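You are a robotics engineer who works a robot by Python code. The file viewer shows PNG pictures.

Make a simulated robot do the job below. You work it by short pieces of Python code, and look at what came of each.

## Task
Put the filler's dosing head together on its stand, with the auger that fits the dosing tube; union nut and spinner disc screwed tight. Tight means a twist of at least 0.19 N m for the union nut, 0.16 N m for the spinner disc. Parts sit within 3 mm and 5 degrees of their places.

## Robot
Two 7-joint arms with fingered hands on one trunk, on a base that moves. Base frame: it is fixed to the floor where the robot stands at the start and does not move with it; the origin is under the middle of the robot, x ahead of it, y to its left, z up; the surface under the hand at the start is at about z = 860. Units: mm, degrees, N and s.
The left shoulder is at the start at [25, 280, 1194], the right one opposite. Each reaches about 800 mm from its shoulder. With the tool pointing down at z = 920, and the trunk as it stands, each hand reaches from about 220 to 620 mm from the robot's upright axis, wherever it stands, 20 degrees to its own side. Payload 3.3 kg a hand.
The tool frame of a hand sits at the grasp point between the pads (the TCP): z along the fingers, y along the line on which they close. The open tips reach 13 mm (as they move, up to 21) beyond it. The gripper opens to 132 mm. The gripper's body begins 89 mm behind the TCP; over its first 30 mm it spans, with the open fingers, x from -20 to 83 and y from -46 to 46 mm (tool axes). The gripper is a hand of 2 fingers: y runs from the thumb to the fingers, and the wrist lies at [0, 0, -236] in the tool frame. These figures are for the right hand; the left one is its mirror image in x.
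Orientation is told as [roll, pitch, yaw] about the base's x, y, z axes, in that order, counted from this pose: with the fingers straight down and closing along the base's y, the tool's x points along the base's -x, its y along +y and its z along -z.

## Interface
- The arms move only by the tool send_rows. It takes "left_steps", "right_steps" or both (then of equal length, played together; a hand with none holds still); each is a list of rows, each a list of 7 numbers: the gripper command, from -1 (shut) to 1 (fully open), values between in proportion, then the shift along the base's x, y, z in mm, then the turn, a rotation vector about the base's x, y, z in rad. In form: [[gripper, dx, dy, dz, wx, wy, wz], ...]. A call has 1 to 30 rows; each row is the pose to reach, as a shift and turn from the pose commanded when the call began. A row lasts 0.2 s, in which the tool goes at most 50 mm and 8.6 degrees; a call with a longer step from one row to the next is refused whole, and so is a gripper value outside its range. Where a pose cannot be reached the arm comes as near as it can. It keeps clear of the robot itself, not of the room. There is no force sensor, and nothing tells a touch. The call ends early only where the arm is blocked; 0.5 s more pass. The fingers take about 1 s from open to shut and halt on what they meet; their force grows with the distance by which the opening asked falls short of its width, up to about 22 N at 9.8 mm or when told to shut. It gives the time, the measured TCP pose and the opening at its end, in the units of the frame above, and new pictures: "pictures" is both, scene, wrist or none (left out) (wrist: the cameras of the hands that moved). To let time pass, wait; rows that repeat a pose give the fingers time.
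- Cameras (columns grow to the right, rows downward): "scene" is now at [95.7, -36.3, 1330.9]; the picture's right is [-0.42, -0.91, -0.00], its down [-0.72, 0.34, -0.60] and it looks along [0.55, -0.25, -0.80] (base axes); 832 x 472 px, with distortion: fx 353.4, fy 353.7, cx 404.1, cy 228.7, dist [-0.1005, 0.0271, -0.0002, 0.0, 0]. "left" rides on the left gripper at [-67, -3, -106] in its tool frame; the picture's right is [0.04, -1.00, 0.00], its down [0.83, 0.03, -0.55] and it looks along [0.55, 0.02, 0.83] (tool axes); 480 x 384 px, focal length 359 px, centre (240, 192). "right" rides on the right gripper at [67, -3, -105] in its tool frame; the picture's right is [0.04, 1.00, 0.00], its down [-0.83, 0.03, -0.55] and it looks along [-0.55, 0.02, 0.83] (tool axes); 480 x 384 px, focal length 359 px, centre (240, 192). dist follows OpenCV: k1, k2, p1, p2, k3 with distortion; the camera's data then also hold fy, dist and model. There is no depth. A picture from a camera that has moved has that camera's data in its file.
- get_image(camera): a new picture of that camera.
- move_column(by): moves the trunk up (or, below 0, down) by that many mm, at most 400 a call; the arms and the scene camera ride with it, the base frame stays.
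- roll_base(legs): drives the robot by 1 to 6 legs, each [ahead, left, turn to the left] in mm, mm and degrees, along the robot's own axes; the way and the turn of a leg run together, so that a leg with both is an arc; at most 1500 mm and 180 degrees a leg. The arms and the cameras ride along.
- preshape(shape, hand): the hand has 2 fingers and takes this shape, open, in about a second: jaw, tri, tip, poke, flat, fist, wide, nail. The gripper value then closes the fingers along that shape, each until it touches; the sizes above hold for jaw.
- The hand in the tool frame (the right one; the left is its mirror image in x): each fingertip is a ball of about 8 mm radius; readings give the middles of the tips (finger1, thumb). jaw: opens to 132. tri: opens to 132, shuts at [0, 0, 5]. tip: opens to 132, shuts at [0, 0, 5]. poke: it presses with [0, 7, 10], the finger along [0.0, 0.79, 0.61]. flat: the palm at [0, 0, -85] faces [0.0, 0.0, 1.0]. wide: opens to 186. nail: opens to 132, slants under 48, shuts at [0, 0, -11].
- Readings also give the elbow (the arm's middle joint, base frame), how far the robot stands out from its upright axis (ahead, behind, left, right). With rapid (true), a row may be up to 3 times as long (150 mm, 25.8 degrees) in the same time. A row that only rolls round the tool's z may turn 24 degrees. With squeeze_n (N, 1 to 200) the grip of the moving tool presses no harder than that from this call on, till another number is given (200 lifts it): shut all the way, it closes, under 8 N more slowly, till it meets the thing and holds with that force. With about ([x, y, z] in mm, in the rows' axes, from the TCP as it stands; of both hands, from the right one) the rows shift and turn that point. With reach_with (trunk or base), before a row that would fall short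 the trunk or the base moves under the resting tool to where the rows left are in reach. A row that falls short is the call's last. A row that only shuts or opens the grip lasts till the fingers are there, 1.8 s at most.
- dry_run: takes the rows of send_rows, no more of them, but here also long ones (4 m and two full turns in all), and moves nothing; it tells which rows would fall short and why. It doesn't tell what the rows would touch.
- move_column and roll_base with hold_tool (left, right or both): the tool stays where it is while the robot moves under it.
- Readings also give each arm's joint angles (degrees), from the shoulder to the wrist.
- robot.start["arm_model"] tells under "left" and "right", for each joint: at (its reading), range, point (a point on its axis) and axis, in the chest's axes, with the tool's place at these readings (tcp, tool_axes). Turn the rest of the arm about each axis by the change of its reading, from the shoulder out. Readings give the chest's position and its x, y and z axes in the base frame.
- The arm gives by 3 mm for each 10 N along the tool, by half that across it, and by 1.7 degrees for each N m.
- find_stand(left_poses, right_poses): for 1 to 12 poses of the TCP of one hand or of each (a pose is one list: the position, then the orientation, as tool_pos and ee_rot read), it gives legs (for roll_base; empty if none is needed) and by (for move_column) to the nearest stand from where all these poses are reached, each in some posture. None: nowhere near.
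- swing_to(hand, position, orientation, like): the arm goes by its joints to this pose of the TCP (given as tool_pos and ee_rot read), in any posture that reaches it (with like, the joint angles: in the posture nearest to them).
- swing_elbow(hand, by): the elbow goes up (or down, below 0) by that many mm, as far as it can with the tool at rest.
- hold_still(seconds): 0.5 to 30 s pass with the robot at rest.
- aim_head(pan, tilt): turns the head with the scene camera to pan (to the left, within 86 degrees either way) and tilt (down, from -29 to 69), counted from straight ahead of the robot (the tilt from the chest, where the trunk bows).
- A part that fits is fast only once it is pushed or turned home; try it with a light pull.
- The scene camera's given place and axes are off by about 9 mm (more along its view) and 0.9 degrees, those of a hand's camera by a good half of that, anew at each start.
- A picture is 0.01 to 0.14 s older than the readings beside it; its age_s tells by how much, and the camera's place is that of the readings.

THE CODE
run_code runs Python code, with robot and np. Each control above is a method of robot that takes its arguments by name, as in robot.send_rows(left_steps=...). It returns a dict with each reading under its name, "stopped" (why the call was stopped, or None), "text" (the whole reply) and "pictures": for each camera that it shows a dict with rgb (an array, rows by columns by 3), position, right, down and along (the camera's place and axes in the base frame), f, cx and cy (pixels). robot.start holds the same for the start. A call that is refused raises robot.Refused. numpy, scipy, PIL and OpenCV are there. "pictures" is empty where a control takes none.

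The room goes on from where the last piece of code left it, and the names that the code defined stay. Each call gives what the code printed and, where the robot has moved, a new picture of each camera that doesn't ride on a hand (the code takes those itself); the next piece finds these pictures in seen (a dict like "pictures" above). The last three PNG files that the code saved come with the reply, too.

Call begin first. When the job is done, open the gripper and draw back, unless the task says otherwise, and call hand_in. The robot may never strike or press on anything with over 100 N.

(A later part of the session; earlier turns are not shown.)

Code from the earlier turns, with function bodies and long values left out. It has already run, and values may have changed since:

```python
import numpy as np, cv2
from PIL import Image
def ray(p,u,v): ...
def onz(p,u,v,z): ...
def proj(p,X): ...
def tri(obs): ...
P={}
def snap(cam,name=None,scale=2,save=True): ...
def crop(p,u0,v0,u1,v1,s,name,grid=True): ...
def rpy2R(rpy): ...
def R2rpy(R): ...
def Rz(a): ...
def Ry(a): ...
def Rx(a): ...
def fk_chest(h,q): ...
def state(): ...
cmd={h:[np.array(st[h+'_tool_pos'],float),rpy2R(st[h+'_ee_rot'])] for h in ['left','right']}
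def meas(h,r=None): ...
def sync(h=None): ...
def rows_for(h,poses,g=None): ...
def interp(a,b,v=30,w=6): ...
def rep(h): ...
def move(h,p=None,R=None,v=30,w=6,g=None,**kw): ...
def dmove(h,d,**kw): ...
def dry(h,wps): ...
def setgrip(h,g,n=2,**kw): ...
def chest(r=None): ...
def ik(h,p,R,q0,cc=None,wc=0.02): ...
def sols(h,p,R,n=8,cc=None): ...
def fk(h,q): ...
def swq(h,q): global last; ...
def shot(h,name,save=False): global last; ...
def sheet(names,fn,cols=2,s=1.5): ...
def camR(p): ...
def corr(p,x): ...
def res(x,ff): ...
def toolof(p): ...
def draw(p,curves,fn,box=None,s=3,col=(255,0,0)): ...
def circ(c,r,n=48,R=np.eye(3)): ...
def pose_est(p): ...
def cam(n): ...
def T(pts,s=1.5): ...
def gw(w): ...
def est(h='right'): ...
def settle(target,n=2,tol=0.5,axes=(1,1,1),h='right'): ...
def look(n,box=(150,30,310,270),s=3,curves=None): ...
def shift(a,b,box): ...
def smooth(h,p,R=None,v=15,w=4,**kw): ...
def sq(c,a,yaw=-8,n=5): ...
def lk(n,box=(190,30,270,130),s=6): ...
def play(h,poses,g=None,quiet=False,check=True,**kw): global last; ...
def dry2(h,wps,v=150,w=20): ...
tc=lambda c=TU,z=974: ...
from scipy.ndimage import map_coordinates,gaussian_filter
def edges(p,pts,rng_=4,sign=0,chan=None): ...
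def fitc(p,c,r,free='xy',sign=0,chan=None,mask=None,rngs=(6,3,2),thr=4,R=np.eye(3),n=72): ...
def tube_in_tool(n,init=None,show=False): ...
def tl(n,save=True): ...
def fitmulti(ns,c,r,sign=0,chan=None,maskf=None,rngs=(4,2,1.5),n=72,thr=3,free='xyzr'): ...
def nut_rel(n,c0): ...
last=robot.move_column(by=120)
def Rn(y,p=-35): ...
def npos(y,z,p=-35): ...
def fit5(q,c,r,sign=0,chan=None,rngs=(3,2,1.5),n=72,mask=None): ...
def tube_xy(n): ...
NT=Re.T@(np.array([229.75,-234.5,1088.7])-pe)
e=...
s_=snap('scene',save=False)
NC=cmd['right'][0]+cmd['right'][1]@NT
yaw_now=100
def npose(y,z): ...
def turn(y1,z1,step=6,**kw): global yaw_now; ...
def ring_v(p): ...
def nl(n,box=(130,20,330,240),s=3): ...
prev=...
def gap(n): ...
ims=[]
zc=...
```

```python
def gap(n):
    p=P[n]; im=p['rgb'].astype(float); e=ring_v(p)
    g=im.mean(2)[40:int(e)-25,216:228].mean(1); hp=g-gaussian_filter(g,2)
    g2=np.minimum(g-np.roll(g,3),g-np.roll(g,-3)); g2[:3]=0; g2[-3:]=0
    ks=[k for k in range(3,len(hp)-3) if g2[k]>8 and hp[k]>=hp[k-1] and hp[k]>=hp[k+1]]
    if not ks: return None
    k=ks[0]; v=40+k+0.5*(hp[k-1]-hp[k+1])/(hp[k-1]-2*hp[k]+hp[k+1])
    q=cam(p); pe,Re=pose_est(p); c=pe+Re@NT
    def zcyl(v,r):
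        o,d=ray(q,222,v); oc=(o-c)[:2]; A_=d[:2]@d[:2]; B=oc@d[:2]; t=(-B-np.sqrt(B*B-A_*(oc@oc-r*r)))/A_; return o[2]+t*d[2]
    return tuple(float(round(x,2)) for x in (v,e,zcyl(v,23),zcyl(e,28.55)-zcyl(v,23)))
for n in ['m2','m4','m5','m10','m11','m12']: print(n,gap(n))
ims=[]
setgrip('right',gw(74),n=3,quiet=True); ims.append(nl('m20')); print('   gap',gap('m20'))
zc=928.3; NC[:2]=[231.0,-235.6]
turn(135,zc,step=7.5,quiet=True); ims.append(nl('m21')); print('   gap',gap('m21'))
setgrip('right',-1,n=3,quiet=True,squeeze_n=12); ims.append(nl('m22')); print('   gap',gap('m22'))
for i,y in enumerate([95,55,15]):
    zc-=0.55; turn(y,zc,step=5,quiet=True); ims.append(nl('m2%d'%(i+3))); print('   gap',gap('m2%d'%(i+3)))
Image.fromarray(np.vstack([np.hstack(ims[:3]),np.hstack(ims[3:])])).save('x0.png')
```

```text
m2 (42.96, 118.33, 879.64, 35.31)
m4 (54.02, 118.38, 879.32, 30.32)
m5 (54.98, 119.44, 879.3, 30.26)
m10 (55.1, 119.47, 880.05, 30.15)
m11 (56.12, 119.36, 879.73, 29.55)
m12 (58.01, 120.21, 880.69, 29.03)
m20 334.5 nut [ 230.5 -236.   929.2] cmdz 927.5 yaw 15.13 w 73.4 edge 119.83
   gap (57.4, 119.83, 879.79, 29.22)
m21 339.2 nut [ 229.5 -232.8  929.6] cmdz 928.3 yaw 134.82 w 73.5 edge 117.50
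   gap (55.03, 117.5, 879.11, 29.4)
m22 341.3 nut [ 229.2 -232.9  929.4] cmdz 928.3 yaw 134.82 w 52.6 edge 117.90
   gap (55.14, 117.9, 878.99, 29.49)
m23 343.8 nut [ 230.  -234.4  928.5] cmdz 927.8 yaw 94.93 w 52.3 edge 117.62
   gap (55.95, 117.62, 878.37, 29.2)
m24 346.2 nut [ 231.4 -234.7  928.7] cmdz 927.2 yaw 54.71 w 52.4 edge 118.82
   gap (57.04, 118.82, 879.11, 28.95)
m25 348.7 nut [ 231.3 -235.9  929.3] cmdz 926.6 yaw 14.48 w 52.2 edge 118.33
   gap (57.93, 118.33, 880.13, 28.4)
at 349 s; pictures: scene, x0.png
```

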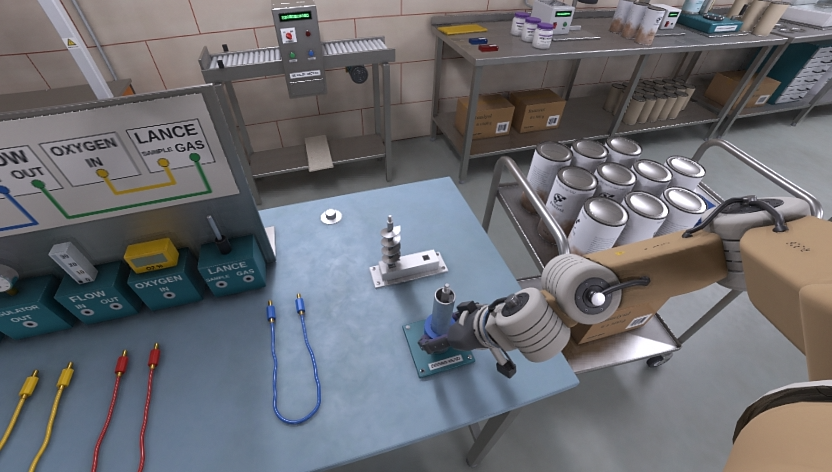

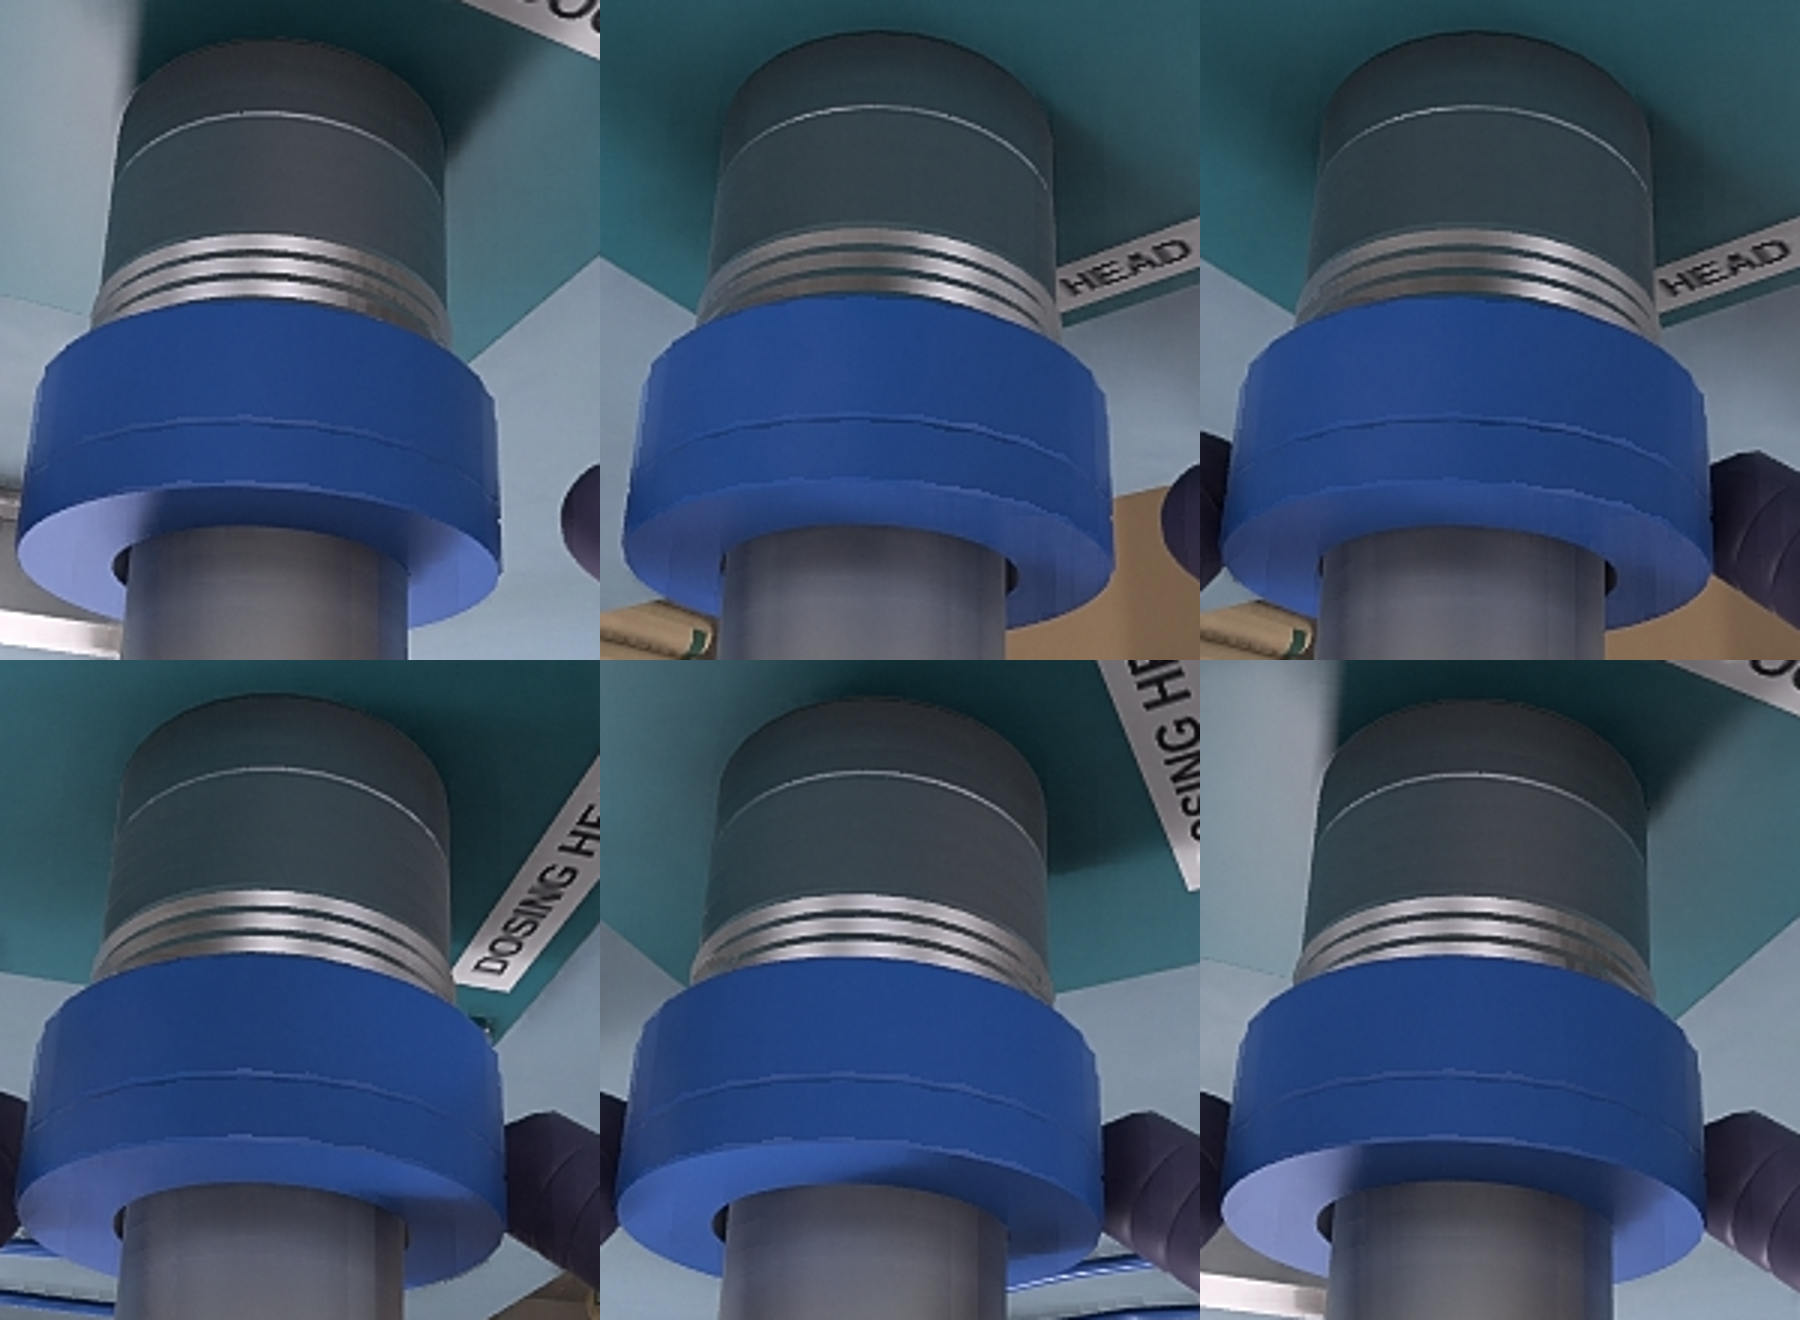

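```python
G=[28.4]; k_=0
def nq(n):
    p=shot('right',n); pe,Re=pose_est(p); g=gap(n)
    print(' ',n,last['time_s'],'nut',(pe+Re@NT).round(1),'cmdz',round((cmd['right'][0]+cmd['right'][1]@NT)[2],1),'yaw',round(R2rpy(Re)[2],2),'w',last['right_gripper_width'],'gap',g)
    return g
def stroke(sq=10):
    global k_
    k_+=1
    setgrip('right',gw(74),n=3,quiet=True)
    zc=928.3-(29.2-G[-1])
    turn(135,zc,step=7.5,quiet=True)
    setgrip('right',-1,n=3,quiet=True,squeeze_n=sq); nq('s%da'%k_)
    turn(75,zc-0.55,step=6,quiet=True); nq('s%db'%k_)
    turn(15,zc-1.1,step=6,quiet=True); g=nq('s%dc'%k_)
    G.append(g[3])
for i in range(4):
    stroke(); print(G)
    if G[-2]-G[-1]<0.45: break
Image.fromarray(np.hstack([draw(cam('s%d%s'%(k_,c)),[],None,(130,20,330,240),3) for c in 'abc'])).save('x0.png')
```

```text
s1a 357.0 nut [ 230.4 -234.2  928.4] cmdz 927.5 yaw 135.03 w 52.9 gap (57.61, 117.6, 879.01, 28.37)
  s1b 359.8 nut [ 230.9 -234.5  928.1] cmdz 927.0 yaw 75.16 w 51.9 gap (58.06, 117.42, 878.88, 28.13)
  s1c 362.7 nut [ 231.2 -235.3  928. ] cmdz 926.4 yaw 14.63 w 51.7 gap (59.98, 117.87, 879.73, 27.31)
[28.4, 27.31]
  s2a 370.8 nut [ 230.8 -234.3  927.4] cmdz 926.4 yaw 135.18 w 51.9 gap (59.13, 117.34, 878.63, 27.69)
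  s2b 373.7 nut [ 230.7 -234.4  927.7] cmdz 925.9 yaw 75.17 w 51.5 gap (60.35, 116.99, 879.49, 27.02)
  s2c 376.5 nut [ 230.6 -236.   926.7] cmdz 925.3 yaw 15.07 w 51.0 gap (63.02, 118.15, 879.68, 26.19)
[28.4, 27.31, 26.19]
  s3a 385.0 nut [ 229.2 -235.8  926.7] cmdz 925.3 yaw 134.92 w 52.3 gap (59.05, 114.68, 878.08, 26.52)
  s3b 387.9 nut [ 231.  -234.1  926. ] cmdz 924.7 yaw 74.81 w 52.2 gap (61.0, 115.55, 878.18, 26.13)
  s3c 390.8 nut [ 231.8 -235.4  927.3] cmdz 924.2 yaw 14.89 w 52.4 gap (63.03, 116.34, 880.36, 25.43)
[28.4, 27.31, 26.19, 25.43]
  s4a 399.5 nut [ 229.5 -234.4  925.2] cmdz 924.5 yaw 135.05 w 52.0 gap (64.08, 118.23, 878.75, 25.65)
  s4b 402.5 nut [ 230.  -234.6  925.1] cmdz 924.0 yaw 74.84 w 51.5 gap (64.79, 117.19, 878.82, 25.12)
  s4c 405.4 nut [ 231.  -236.6  924.9] cmdz 923.4 yaw 14.65 w 50.7 gap (65.99, 116.83, 879.28, 24.35)
[28.4, 27.31, 26.19, 25.43, 24.35]
at 405 s; pictures: scene, x0.png
```

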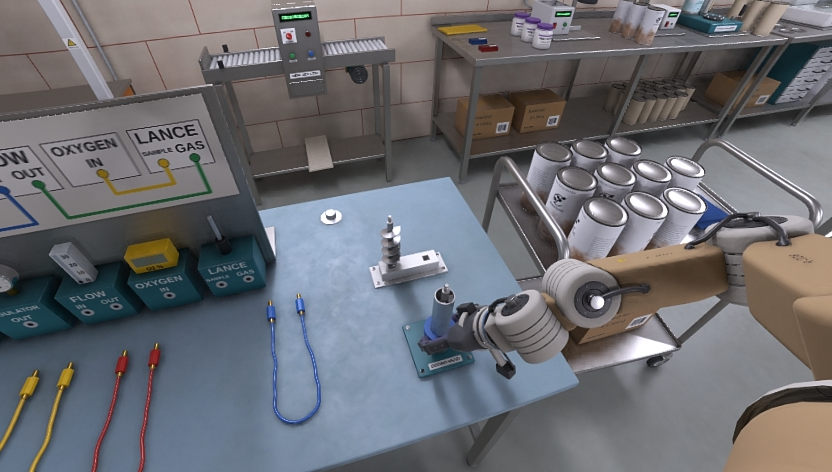

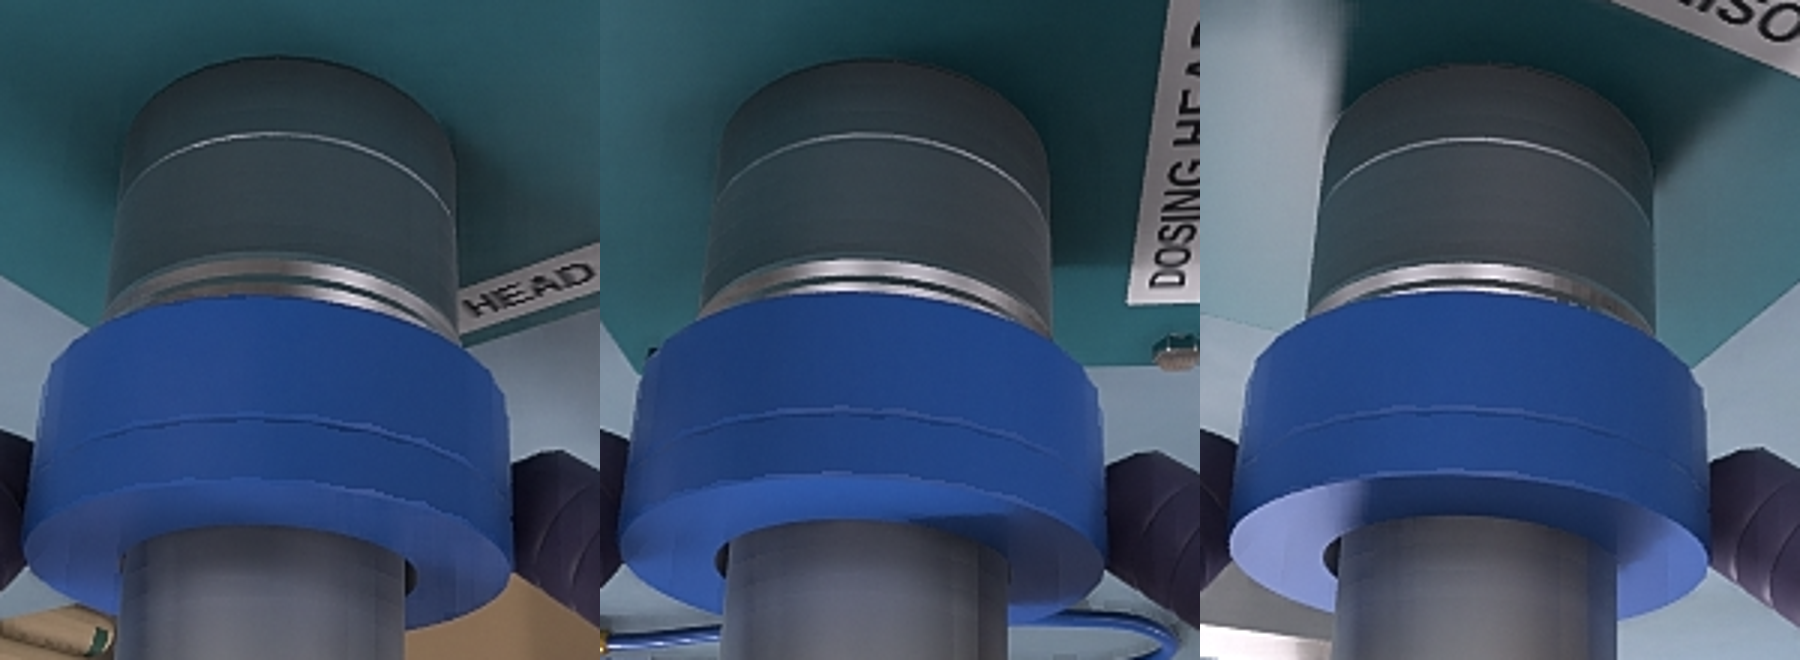

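```python
for i in range(5):
    stroke(); print(G)
    if G[-2]-G[-1]<0.6: break
Image.fromarray(np.hstack([draw(cam('s%d%s'%(k_,c)),[],None,(130,20,330,240),3) for c in 'abc'])).save('x0.png')
```

```text
s5a 413.9 nut [ 230.2 -233.5  924.1] cmdz 923.4 yaw 135.19 w 51.8 gap (65.34, 116.7, 878.08, 24.71)
  s5b 416.7 nut [ 230.9 -233.8  924.2] cmdz 922.9 yaw 75.19 w 50.9 gap (65.86, 115.72, 878.53, 23.94)
  s5c 419.6 nut [ 231.8 -235.6  923.7] cmdz 922.4 yaw 15.06 w 50.9 gap (67.33, 116.08, 878.73, 23.38)
[28.4, 27.31, 26.19, 25.43, 24.35, 23.38]
  s6a 428.3 nut [ 229.  -234.1  923.2] cmdz 922.5 yaw 135.25 w 52.1 gap (68.67, 117.05, 878.66, 23.39)
  s6b 431.2 nut [ 229.1 -234.5  923.4] cmdz 921.9 yaw 75.0 w 51.6 gap (68.74, 116.28, 878.89, 23.09)
  s6c 434.0 nut [ 231.  -235.3  923.2] cmdz 921.4 yaw 14.7 w 51.9 gap (70.07, 116.6, 879.28, 22.5)
[28.4, 27.31, 26.19, 25.43, 24.35, 23.38, 22.5]
  s7a 442.1 nut [ 229.7 -234.8  922.9] cmdz 921.6 yaw 135.09 w 52.8 gap (69.96, 116.58, 878.98, 22.55)
  s7b 445.0 nut [ 230.7 -234.8  922.3] cmdz 921.0 yaw 75.03 w 52.9 gap (70.16, 115.83, 878.38, 22.24)
  s7c 447.8 nut [ 230.9 -234.7  923. ] cmdz 920.5 yaw 15.44 w 52.9 gap (72.24, 116.78, 880.08, 21.54)
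[28.4, 27.31, 26.19, 25.43, 24.35, 23.38, 22.5, 21.54]
  s8a 456.8 nut [ 229.8 -232.9  922.1] cmdz 920.6 yaw 135.18 w 51.8 gap (69.0, 113.41, 877.74, 21.85)
  s8b 459.7 nut [ 229.4 -234.5  922.5] cmdz 920.1 yaw 75.48 w 52.5 gap (70.98, 115.17, 879.02, 21.61)
  s8c 462.7 nut [ 228.8 -236.   922. ] cmdz 919.5 yaw 15.31 w 51.7 gap (76.75, 120.43, 880.94, 21.15)
[28.4, 27.31, 26.19, 25.43, 24.35, 23.38, 22.5, 21.54, 21.15]
at 463 s; pictures: scene, x0.png
```

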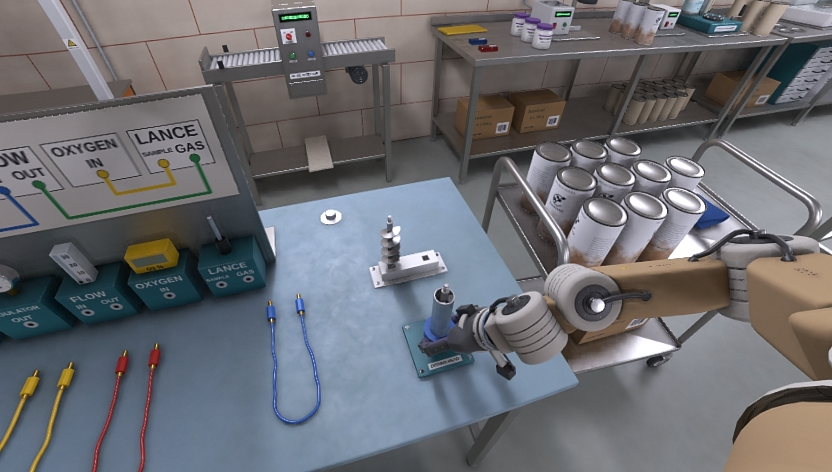

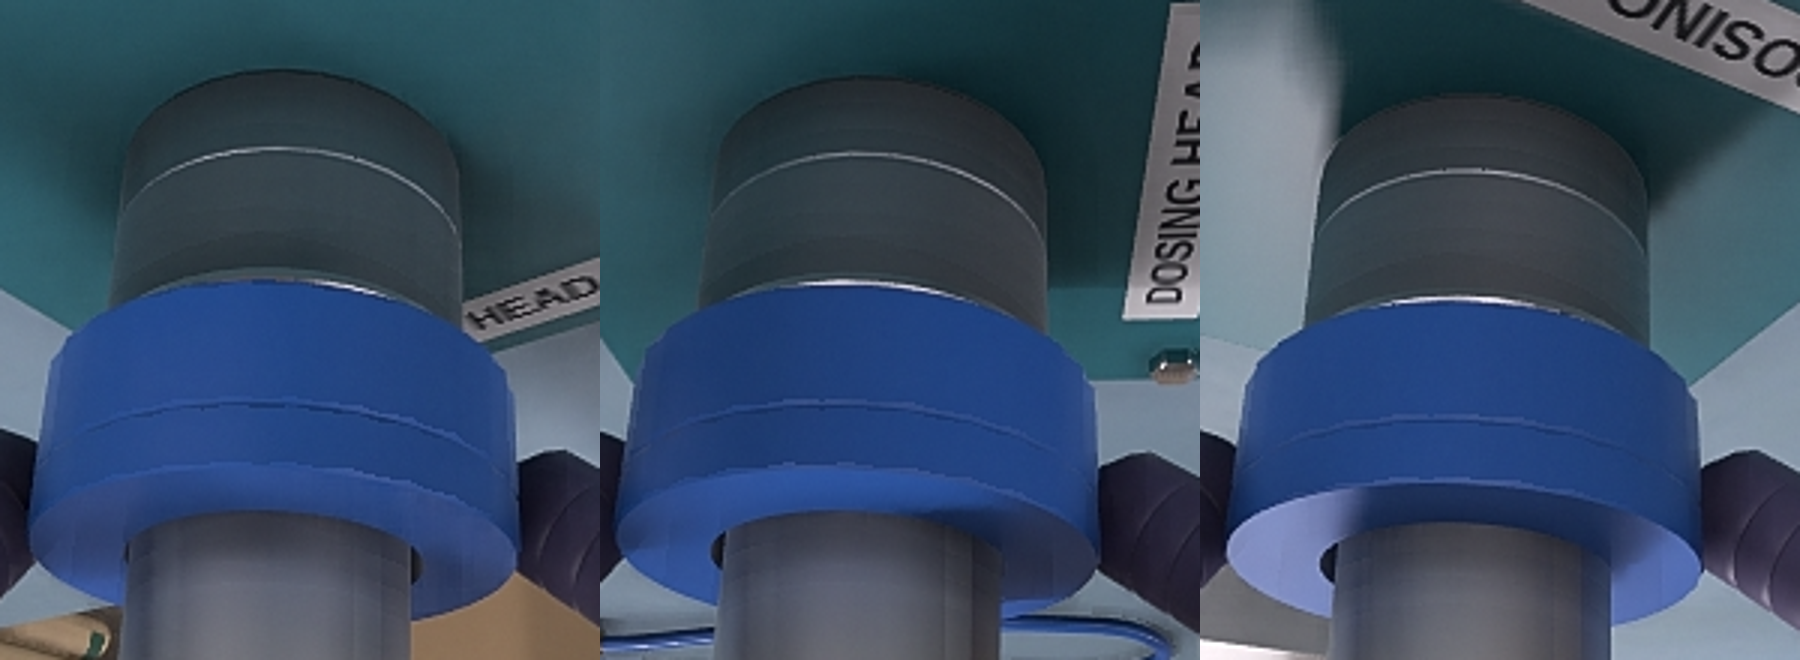

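```python
setgrip('right',gw(74),n=3,quiet=True)
NC[:2]=[231.2,-235.4]
turn(100,920.3,step=7.5,quiet=True); nq('w0')
setgrip('right',-1,n=3,quiet=True,squeeze_n=16); nq('w1')
for i,y in enumerate([96,92,88,84,80]):
    turn(y,920.3,step=1.5,quiet=True); nq('w%d'%(i+2))
setgrip('right',gw(74),n=3,quiet=True); nq('w7')
def feat_rot(a,b,mask=None):
    ga,gb=[cv2.cvtColor(P[n]['rgb'],cv2.COLOR_RGB2GRAY) for n in (a,b)]
    pts=cv2.goodFeaturesToTrack(ga,80,0.02,6,mask=mask)
    p2,st_,er=cv2.calcOpticalFlowPyrLK(ga,gb,pts,None,winSize=(15,15),maxLevel=2)
    return pts[st_[:,0]==1,0],(p2-pts)[st_[:,0]==1,0]
snapim=np.hstack([cv2.resize(P[n]['rgb'],None,fx=2,fy=2,interpolation=cv2.INTER_CUBIC) for n in ['w6','w7']]); Image.fromarray(snapim).save('x1.png')
def enh(n,box=(125,105,320,215),s=4):
    a=draw(cam(n),[],None,box,s).astype(float)[...,2]; hp=a-gaussian_filter(a,8); return np.clip(128+hp*14,0,255).astype(np.uint8)
Image.fromarray(np.vstack([np.hstack([enh('w%d'%i),enh('w%d'%(i+1))]) for i in (1,3,5)])).save('x0.png')
```

```text
w0 468.3 nut [ 230.4 -234.2  921.1] cmdz 920.3 yaw 99.85 w 74.3 gap (74.73, 119.69, 879.17, 21.66)
  w1 470.9 nut [ 230.4 -234.1  921.2] cmdz 920.3 yaw 99.78 w 51.7 gap (74.02, 118.97, 878.96, 21.68)
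  w2 472.4 nut [ 229.6 -233.4  921.8] cmdz 920.3 yaw 96.47 w 51.5 gap (73.51, 118.55, 879.38, 21.72)
  w3 473.8 nut [ 230.2 -232.1  920.8] cmdz 920.3 yaw 92.77 w 51.1 gap (70.98, 116.13, 877.29, 21.97)
  w4 475.1 nut [ 230.  -233.5  921.4] cmdz 920.3 yaw 88.98 w 51.7 gap (72.06, 117.14, 878.3, 21.9)
  w5 476.5 nut [ 229.6 -234.7  920.8] cmdz 920.3 yaw 85.16 w 51.9 gap (74.23, 118.92, 878.66, 21.69)
  w6 477.8 nut [ 230.6 -232.8  921.9] cmdz 920.3 yaw 80.78 w 51.4 gap (69.16, 114.25, 877.65, 22.05)
  w7 480.2 nut [ 231.6 -234.1  920.7] cmdz 920.3 yaw 80.0 w 73.8 gap (71.99, 116.74, 877.6, 21.78)
at 480 s; pictures: scene, x1.png, x0.png
```

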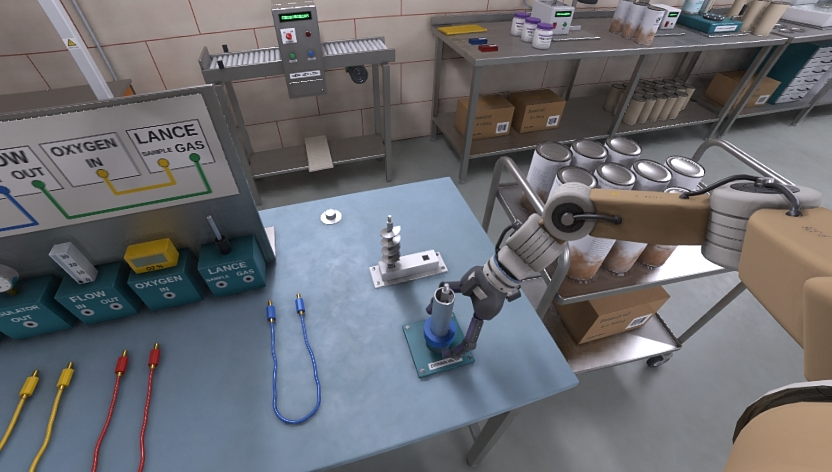

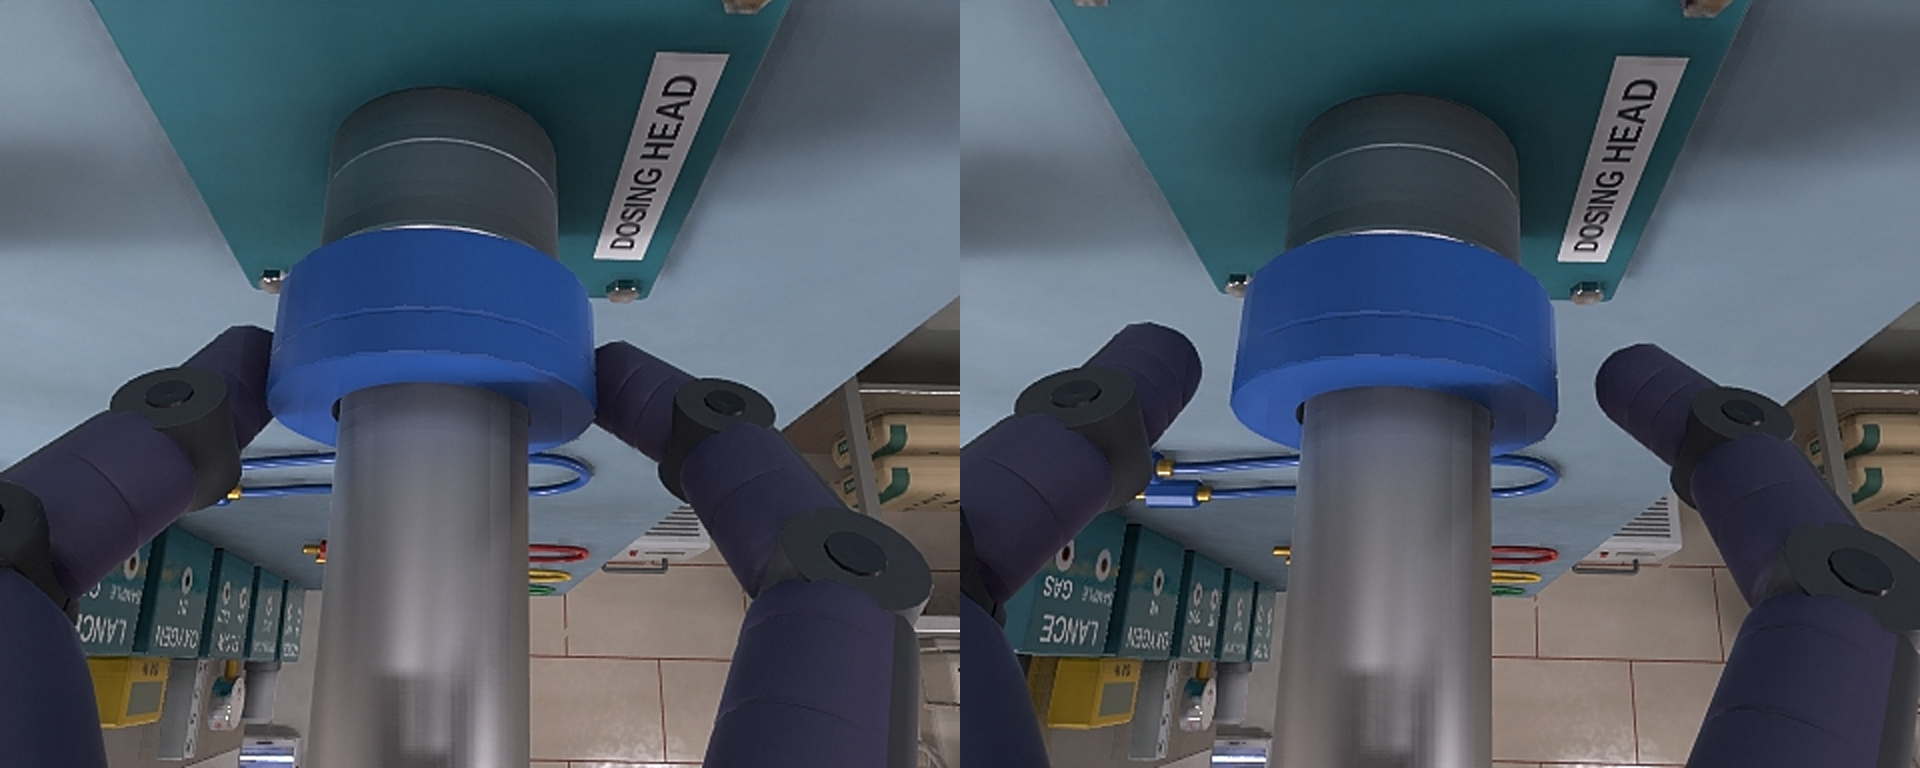

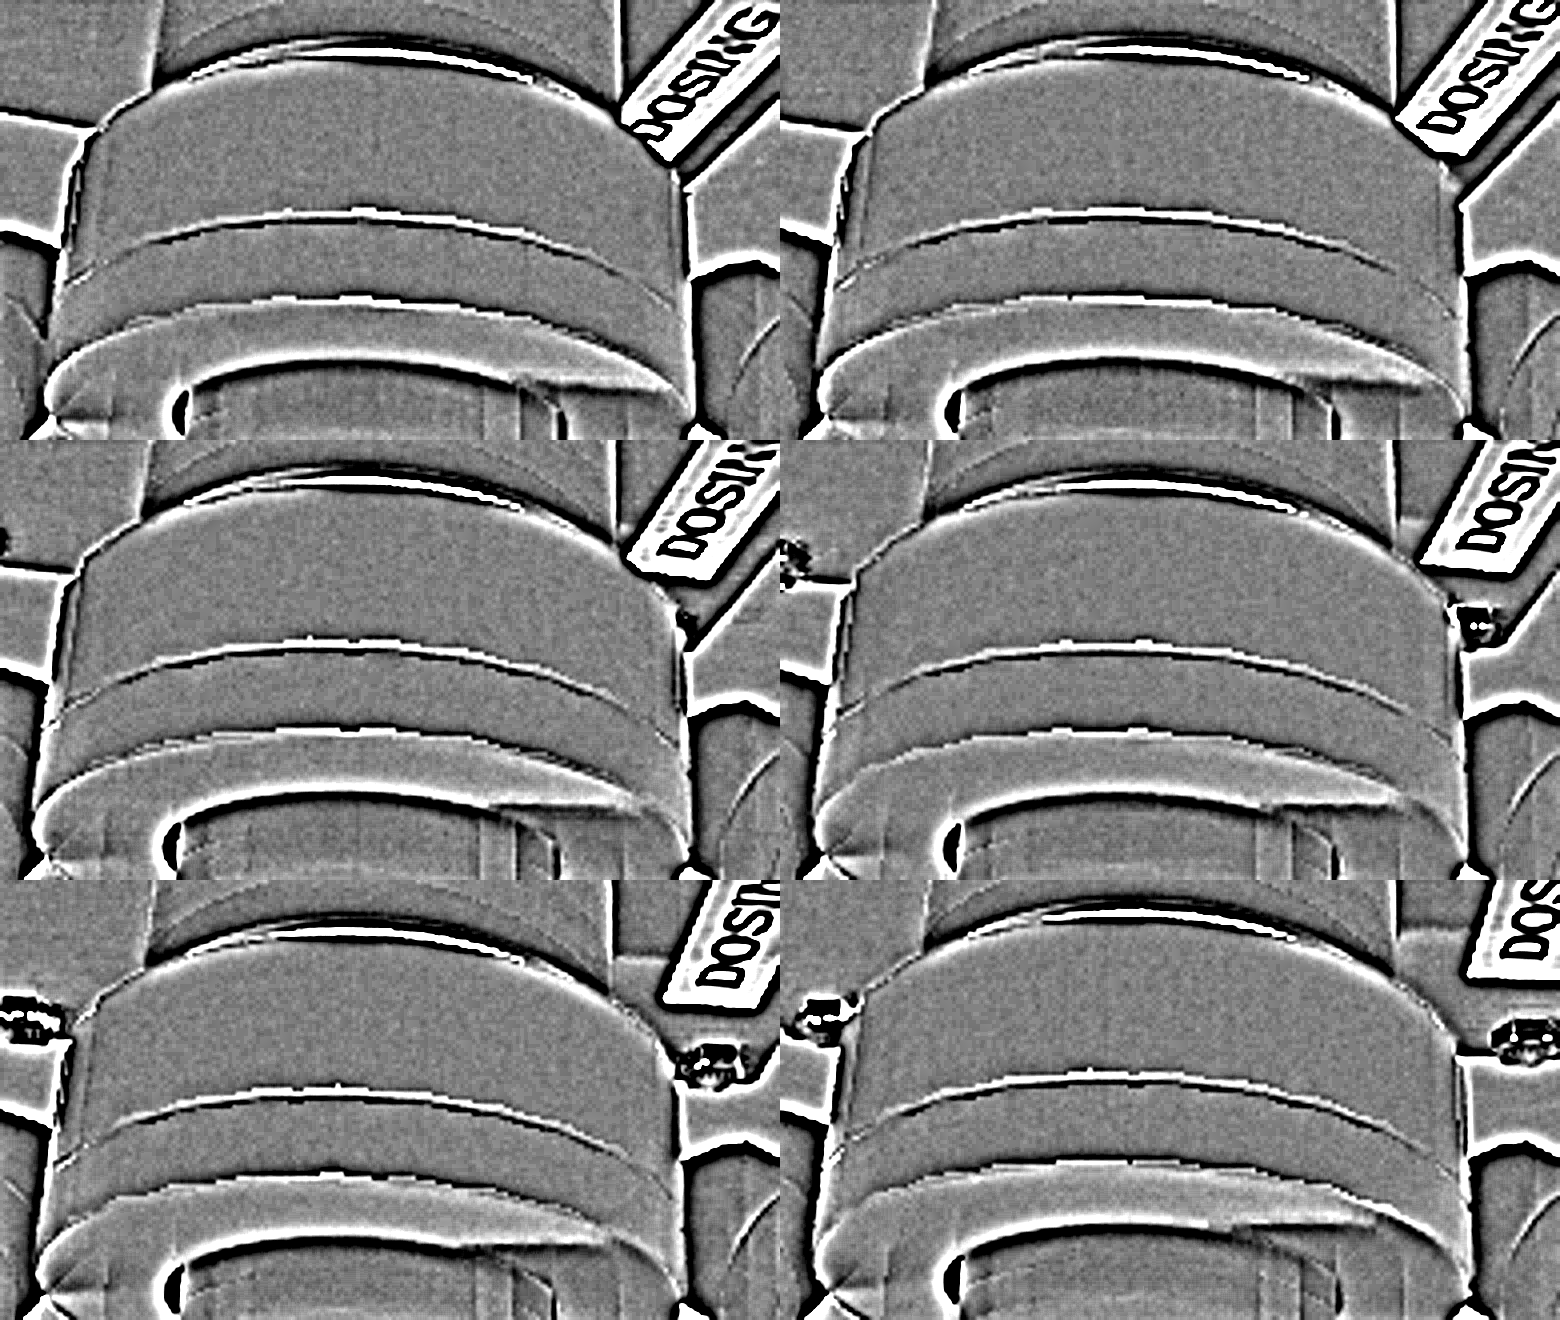

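```python
setgrip('right',gw(90),n=2,quiet=True)
dmove('right',Rz(80)@np.array([-80,0,40]),v=15)
move('right',(240,-380,1100),Rn(60),v=25,w=5)
sN=snap('scene','sN',save=False)
for nm,uv in [('panel foot',(261,209)),('plate a',(269,206)),('plate b',(267.5,162)),('lance box',(256,240))]:
    print(nm,onz(P['s0'],*uv,860).round())
print('disc',tri([(cam('n0'),518/2,411/2),(cam('c0'),520/1.5,403/1.5),(cam('c2'),689/1.5,287/1.5),(cam('f1'),255/2,400/2)]))
for base,hd,cz in [((-25,130),12,1200),((-25,160),15,1230)]:
    cc=(np.array([base[0]+5,base[1],cz]),Rz(hd))
    for yaw in [-10,0]:
        print(base,hd,yaw); sols('right',(652,-152,880),Rn(yaw),n=4,cc=cc)
```

```text
right t 483.0 pos [ 217.6 -317.1  958.4] rot [0.2, -35.1, 80.1] err [ 0.7 -1.1  2.5] [0.13 0.14 0.21] w 87.2 q [57.1, 67.8, -77.2, 95.5, -53.3, 15.7, -55.5] stop None
right t 485.0 pos [ 240.4 -379.3 1101.3] rot [-0.1, -35.0, 60.2] err [0.4 0.7 1.3] [-0.04 -0.07  0.14] w 87.2 q [69.2, 82.4, -64.0, 107.2, -66.1, 18.6, -31.3] stop None
panel foot [565.  27. 860.]
plate a [566.  12. 860.]
plate b [684.  -8. 860.]
lance box [501.  47. 860.]
disc (array([ 658.4, -151.3,  879. ]), array([2.8, 1.5, 1.4, 2. ]))
(-25, 130) 12 -10
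   [  43.    2.    5.   69.   44.  -73. -120.] elbow [ 272. -106. 1009.] margin 25
   [ 98. -14. 128.  72.  31.  -5. 138.] elbow [ 326.  -33. 1225.] margin 9
   [ 57.  34. -37.  63. -61. -55.   9.] elbow [ 303. -240. 1084.] margin 23
(-25, 130) 12 0
   [ 65.  42. -56.  65. -59. -37.  11.] elbow [ 304. -265. 1116.] margin 25
   [ 42.  22.   1.  68. -50. -70. -36.] elbow [ 276. -206. 1022.] margin 34
   [ 72.  43. -71.  66. -56. -30.  19.] elbow [ 309. -269. 1138.] margin 28
(-25, 160) 15 -10
   [ 36.  28.  -2.  71. -42. -69. -28.] elbow [ 272. -192. 1040.] margin 42
   [ 93.  -8. 124.  73.  33. -12. 138.] elbow [ 346.  -10. 1231.] margin 15
   [ 32.  20.   7.  74. -22. -74. -55.] elbow [ 260. -160. 1017.] margin 41
(-25, 160) 15 0
   [ 63.  51. -66.  69. -51. -29.  14.] elbow [ 303. -259. 1150.] margin 33
   [ 45.  42. -26.  67. -56. -46.  -8.] elbow [ 287. -240. 1091.] margin 28
at 485 s; pictures: scene
```

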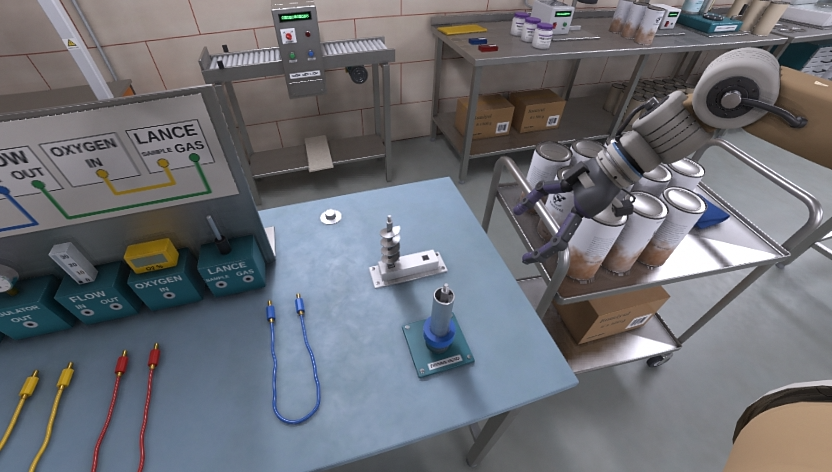

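```python
move('right',(300,-330,1260),Rn(35),v=30,w=5)
last=robot.move_column(by=-95); sync(); print(last['stopped'],last['chest position']); rep('right')
last=robot.roll_base(legs=[[0,135,0],[0,0,15],[95,0,0]]); sync(); print(last['stopped'],last['robot x, y, heading'],last['chest position']); rep('right'); print(last['right_elbow'],last['left_tool_pos'])
def clear(q=None):
    q=last['right_joint angles'] if q is None else q
    p,R,pts=fk('right',q); ch=np.vstack([pts[1:],p-R[:,2]*100]); out=[]
    for nm,o in [('assembly',np.array([230.7,-235,1051])),('big auger',np.array([423.5,-223,1036]))]:
        d=min(np.linalg.norm(np.linspace(ch[i],ch[i+1],20)-o,axis=1).min() for i in range(len(ch)-1)); out.append((nm,round(d)))
    print('  elbow',pts[3].round(),'j5',pts[4].round(),'wrist',pts[5].round(),'axis distance',out)
clear()
DI=np.array([654.7,-152,0])
dry2('right',[((520,-150,1130),Rn(0)),((630,-152,960),Rn(0)),((652,-152,880),Rn(0))])
```

```text
right t 486.8 pos [ 299.8 -329.8 1261.8] rot [0.0, -35.1, 34.9] err [-0.2  0.2  1.8] [ 0.06 -0.08 -0.1 ] w 87.2 q [109.3, 65.8, -72.5, 110.0, -85.0, 12.1, 15.3] stop None
None [-133.3, -1.0, 1252.7]
right t 488.5 pos [ 299.8 -329.7 1167.9] rot [0.1, -35.3, 34.9] err [0. 0. 0.] [0. 0. 0.] w 87.2 q [112.1, 66.2, -75.2, 110.6, -83.8, 12.8, 15.8] stop None
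None [-47.1, 159.4, 15.3] [-40.8, 161.6, 1254.4]
right t 492.0 pos [ 463.9  -40.9 1165.7] rot [0.0, -35.0, 50.5] err [0. 0. 0.] [0. 0. 0.] w 87.2 q [112.0, 66.1, -75.3, 110.6, -83.8, 12.7, 15.6] stop None
[243.4, -316.2, 1313.6] [175.2, 553.6, 1185.6]
  elbow [ 243. -314. 1314.] j5 [ 335. -168. 1416.] wrist [ 374. -145. 1362.] axis distance [('assembly', 246), ('big auger', 256)]
   every row is in reach
at 492 s; pictures: scene
```

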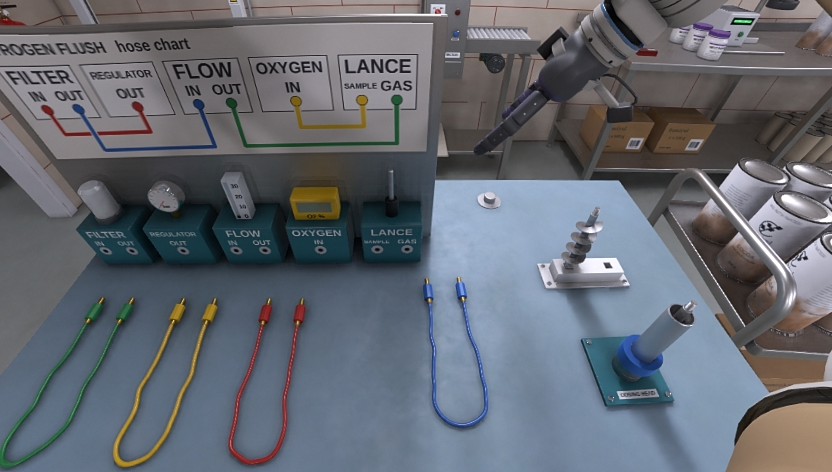

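```python
move('right',(500,-140,1140),Rn(5),v=25,w=5,g=gw(62)); clear()
move('right',(590,-152,1040),Rn(0),v=25,w=5); clear()
move('right',(615,-152,970),Rn(0),v=20); clear()
p=shot('right','k0')
draw(cam(p),[circ(DI+[0,0,882],13.3,24),circ(DI+[0,0,863],27,36)],'x0',s=2)
```

```text
right t 495.0 pos [ 501.5 -140.1 1139. ] rot [-0.2, -34.9, 5.4] err [ 1.5 -0.1 -1. ] [-0.17  0.08  0.29] w 61.3 q [140.1, 65.0, -117.7, 116.7, -79.0, -4.8, 58.5] stop None
  elbow [ 217. -320. 1359.] j5 [ 326. -157. 1397.] wrist [ 362. -151. 1336.] axis distance [('assembly', 275), ('big auger', 205)]
right t 496.7 pos [ 590.8 -151.1 1040.7] rot [-0.3, -35.1, 0.2] err [0.8 0.9 0.7] [-0.25 -0.1   0.03] w 61.3 q [120.0, 57.4, -124.1, 94.6, -57.3, -12.6, 49.4] stop None
  elbow [ 268. -285. 1327.] j5 [ 423. -161. 1301.] wrist [ 453. -151. 1237.] axis distance [('assembly', 255), ('big auger', 158)]
right t 497.9 pos [ 614.4 -153.3  968.5] rot [-0.3, -35.1, 0.2] err [-0.6 -1.3 -1.5] [-0.25 -0.1   0.03] w 61.3 q [107.0, 54.1, -124.7, 85.3, -44.9, -14.4, 44.8] stop None
  elbow [ 289. -268. 1293.] j5 [ 448. -164. 1229.] wrist [ 477. -152. 1166.] axis distance [('assembly', 232), ('big auger', 138)]
at 498 s; pictures: scene, x0.png
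```

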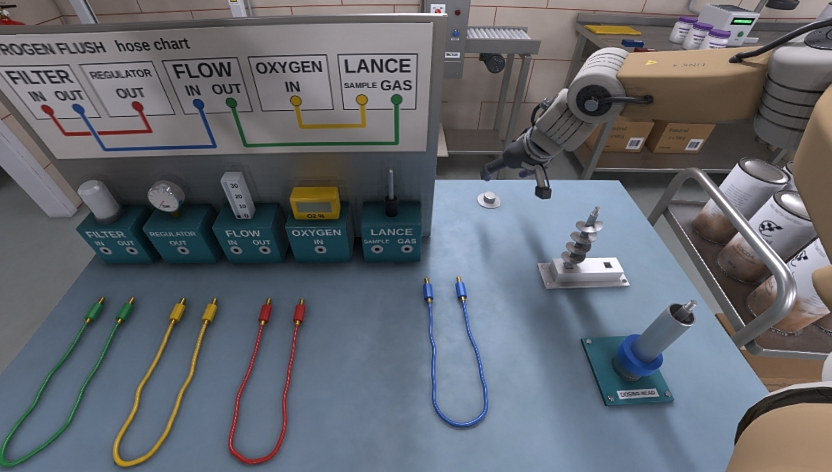

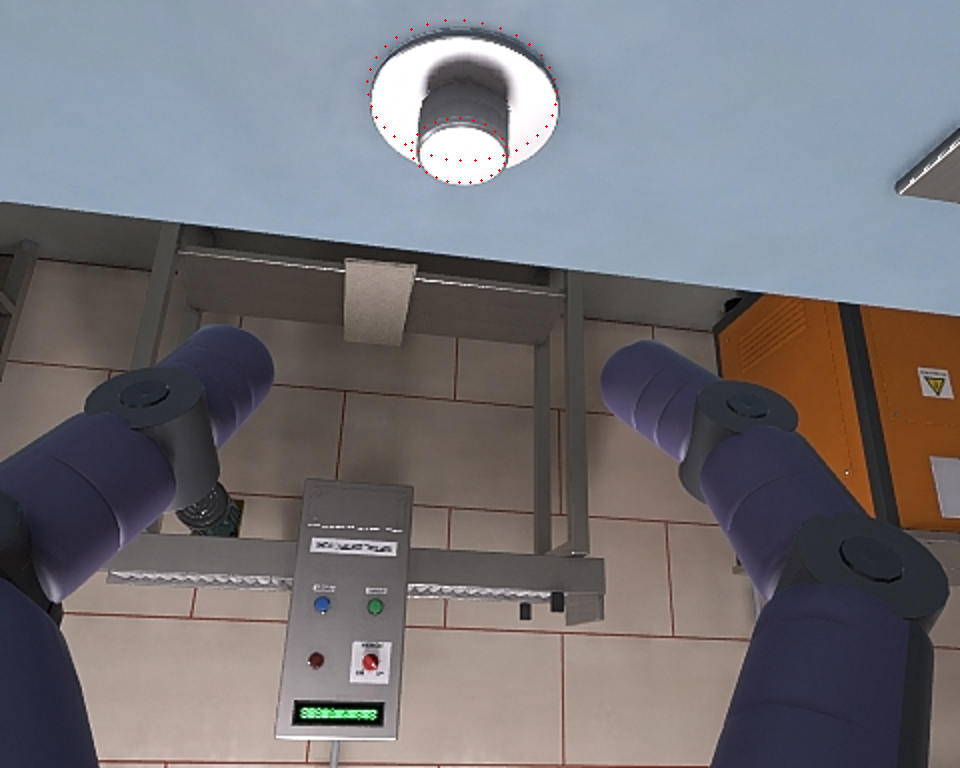

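```python
move('right',(635,-152,925),Rn(0),v=15); clear()
shot('right','k1')
move('right',(630,-152,890),Rn(0),v=10); clear()
shot('right','k2')
print('hub',fitmulti(['k0','k1','c0','c1','c2'],DI+[1,0,882],12.5,sign=-1,rngs=(3,2,1.5)))
print('plate',fitmulti(['k0','k1','c0','c1'],DI+[1,0,866],27,sign=-1,rngs=(3,2,1.5)))
Image.fromarray(np.vstack([draw(cam('k1'),[circ(DI+[1,0,882],13.3,24),circ(DI+[1,0,866],27,36)],None,(150,50,310,160),6),draw(cam('k2'),[circ(DI+[1,0,882],13.3,24),circ(DI+[1,0,866],27,36)],None,(150,130,310,230),6)])).save('x0.png')
```

```text
right t 499.6 pos [ 635.9 -152.5  924.5] rot [-0.2, -35.1, 0.3] err [ 0.9 -0.5 -0.5] [-0.16 -0.1   0.19] w 61.3 q [96.3, 50.1, -121.3, 74.6, -38.3, -13.1, 40.4] stop None
  elbow [ 302. -248. 1261.] j5 [ 466. -163. 1183.] wrist [ 497. -151. 1121.] axis distance [('assembly', 212), ('big auger', 130)]
right t 501.2 pos [ 629.3 -152.1  889.5] rot [-0.2, -35.1, 0.3] err [-0.7 -0.1 -0.5] [-0.16 -0.1   0.19] w 61.3 q [90.9, 49.3, -121.3, 73.1, -33.4, -14.8, 39.8] stop None
  elbow [ 304. -245. 1242.] j5 [ 461. -164. 1148.] wrist [ 491. -150. 1086.] axis distance [('assembly', 197), ('big auger', 111)]
hub (array([ 659.14, -151.14,  879.55,   12.26]), np.float64(28.2))
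plate (array([ 658.15, -151.14,  864.68,   27.04]), np.float64(25.1))
at 502 s; pictures: scene, x0.png
```

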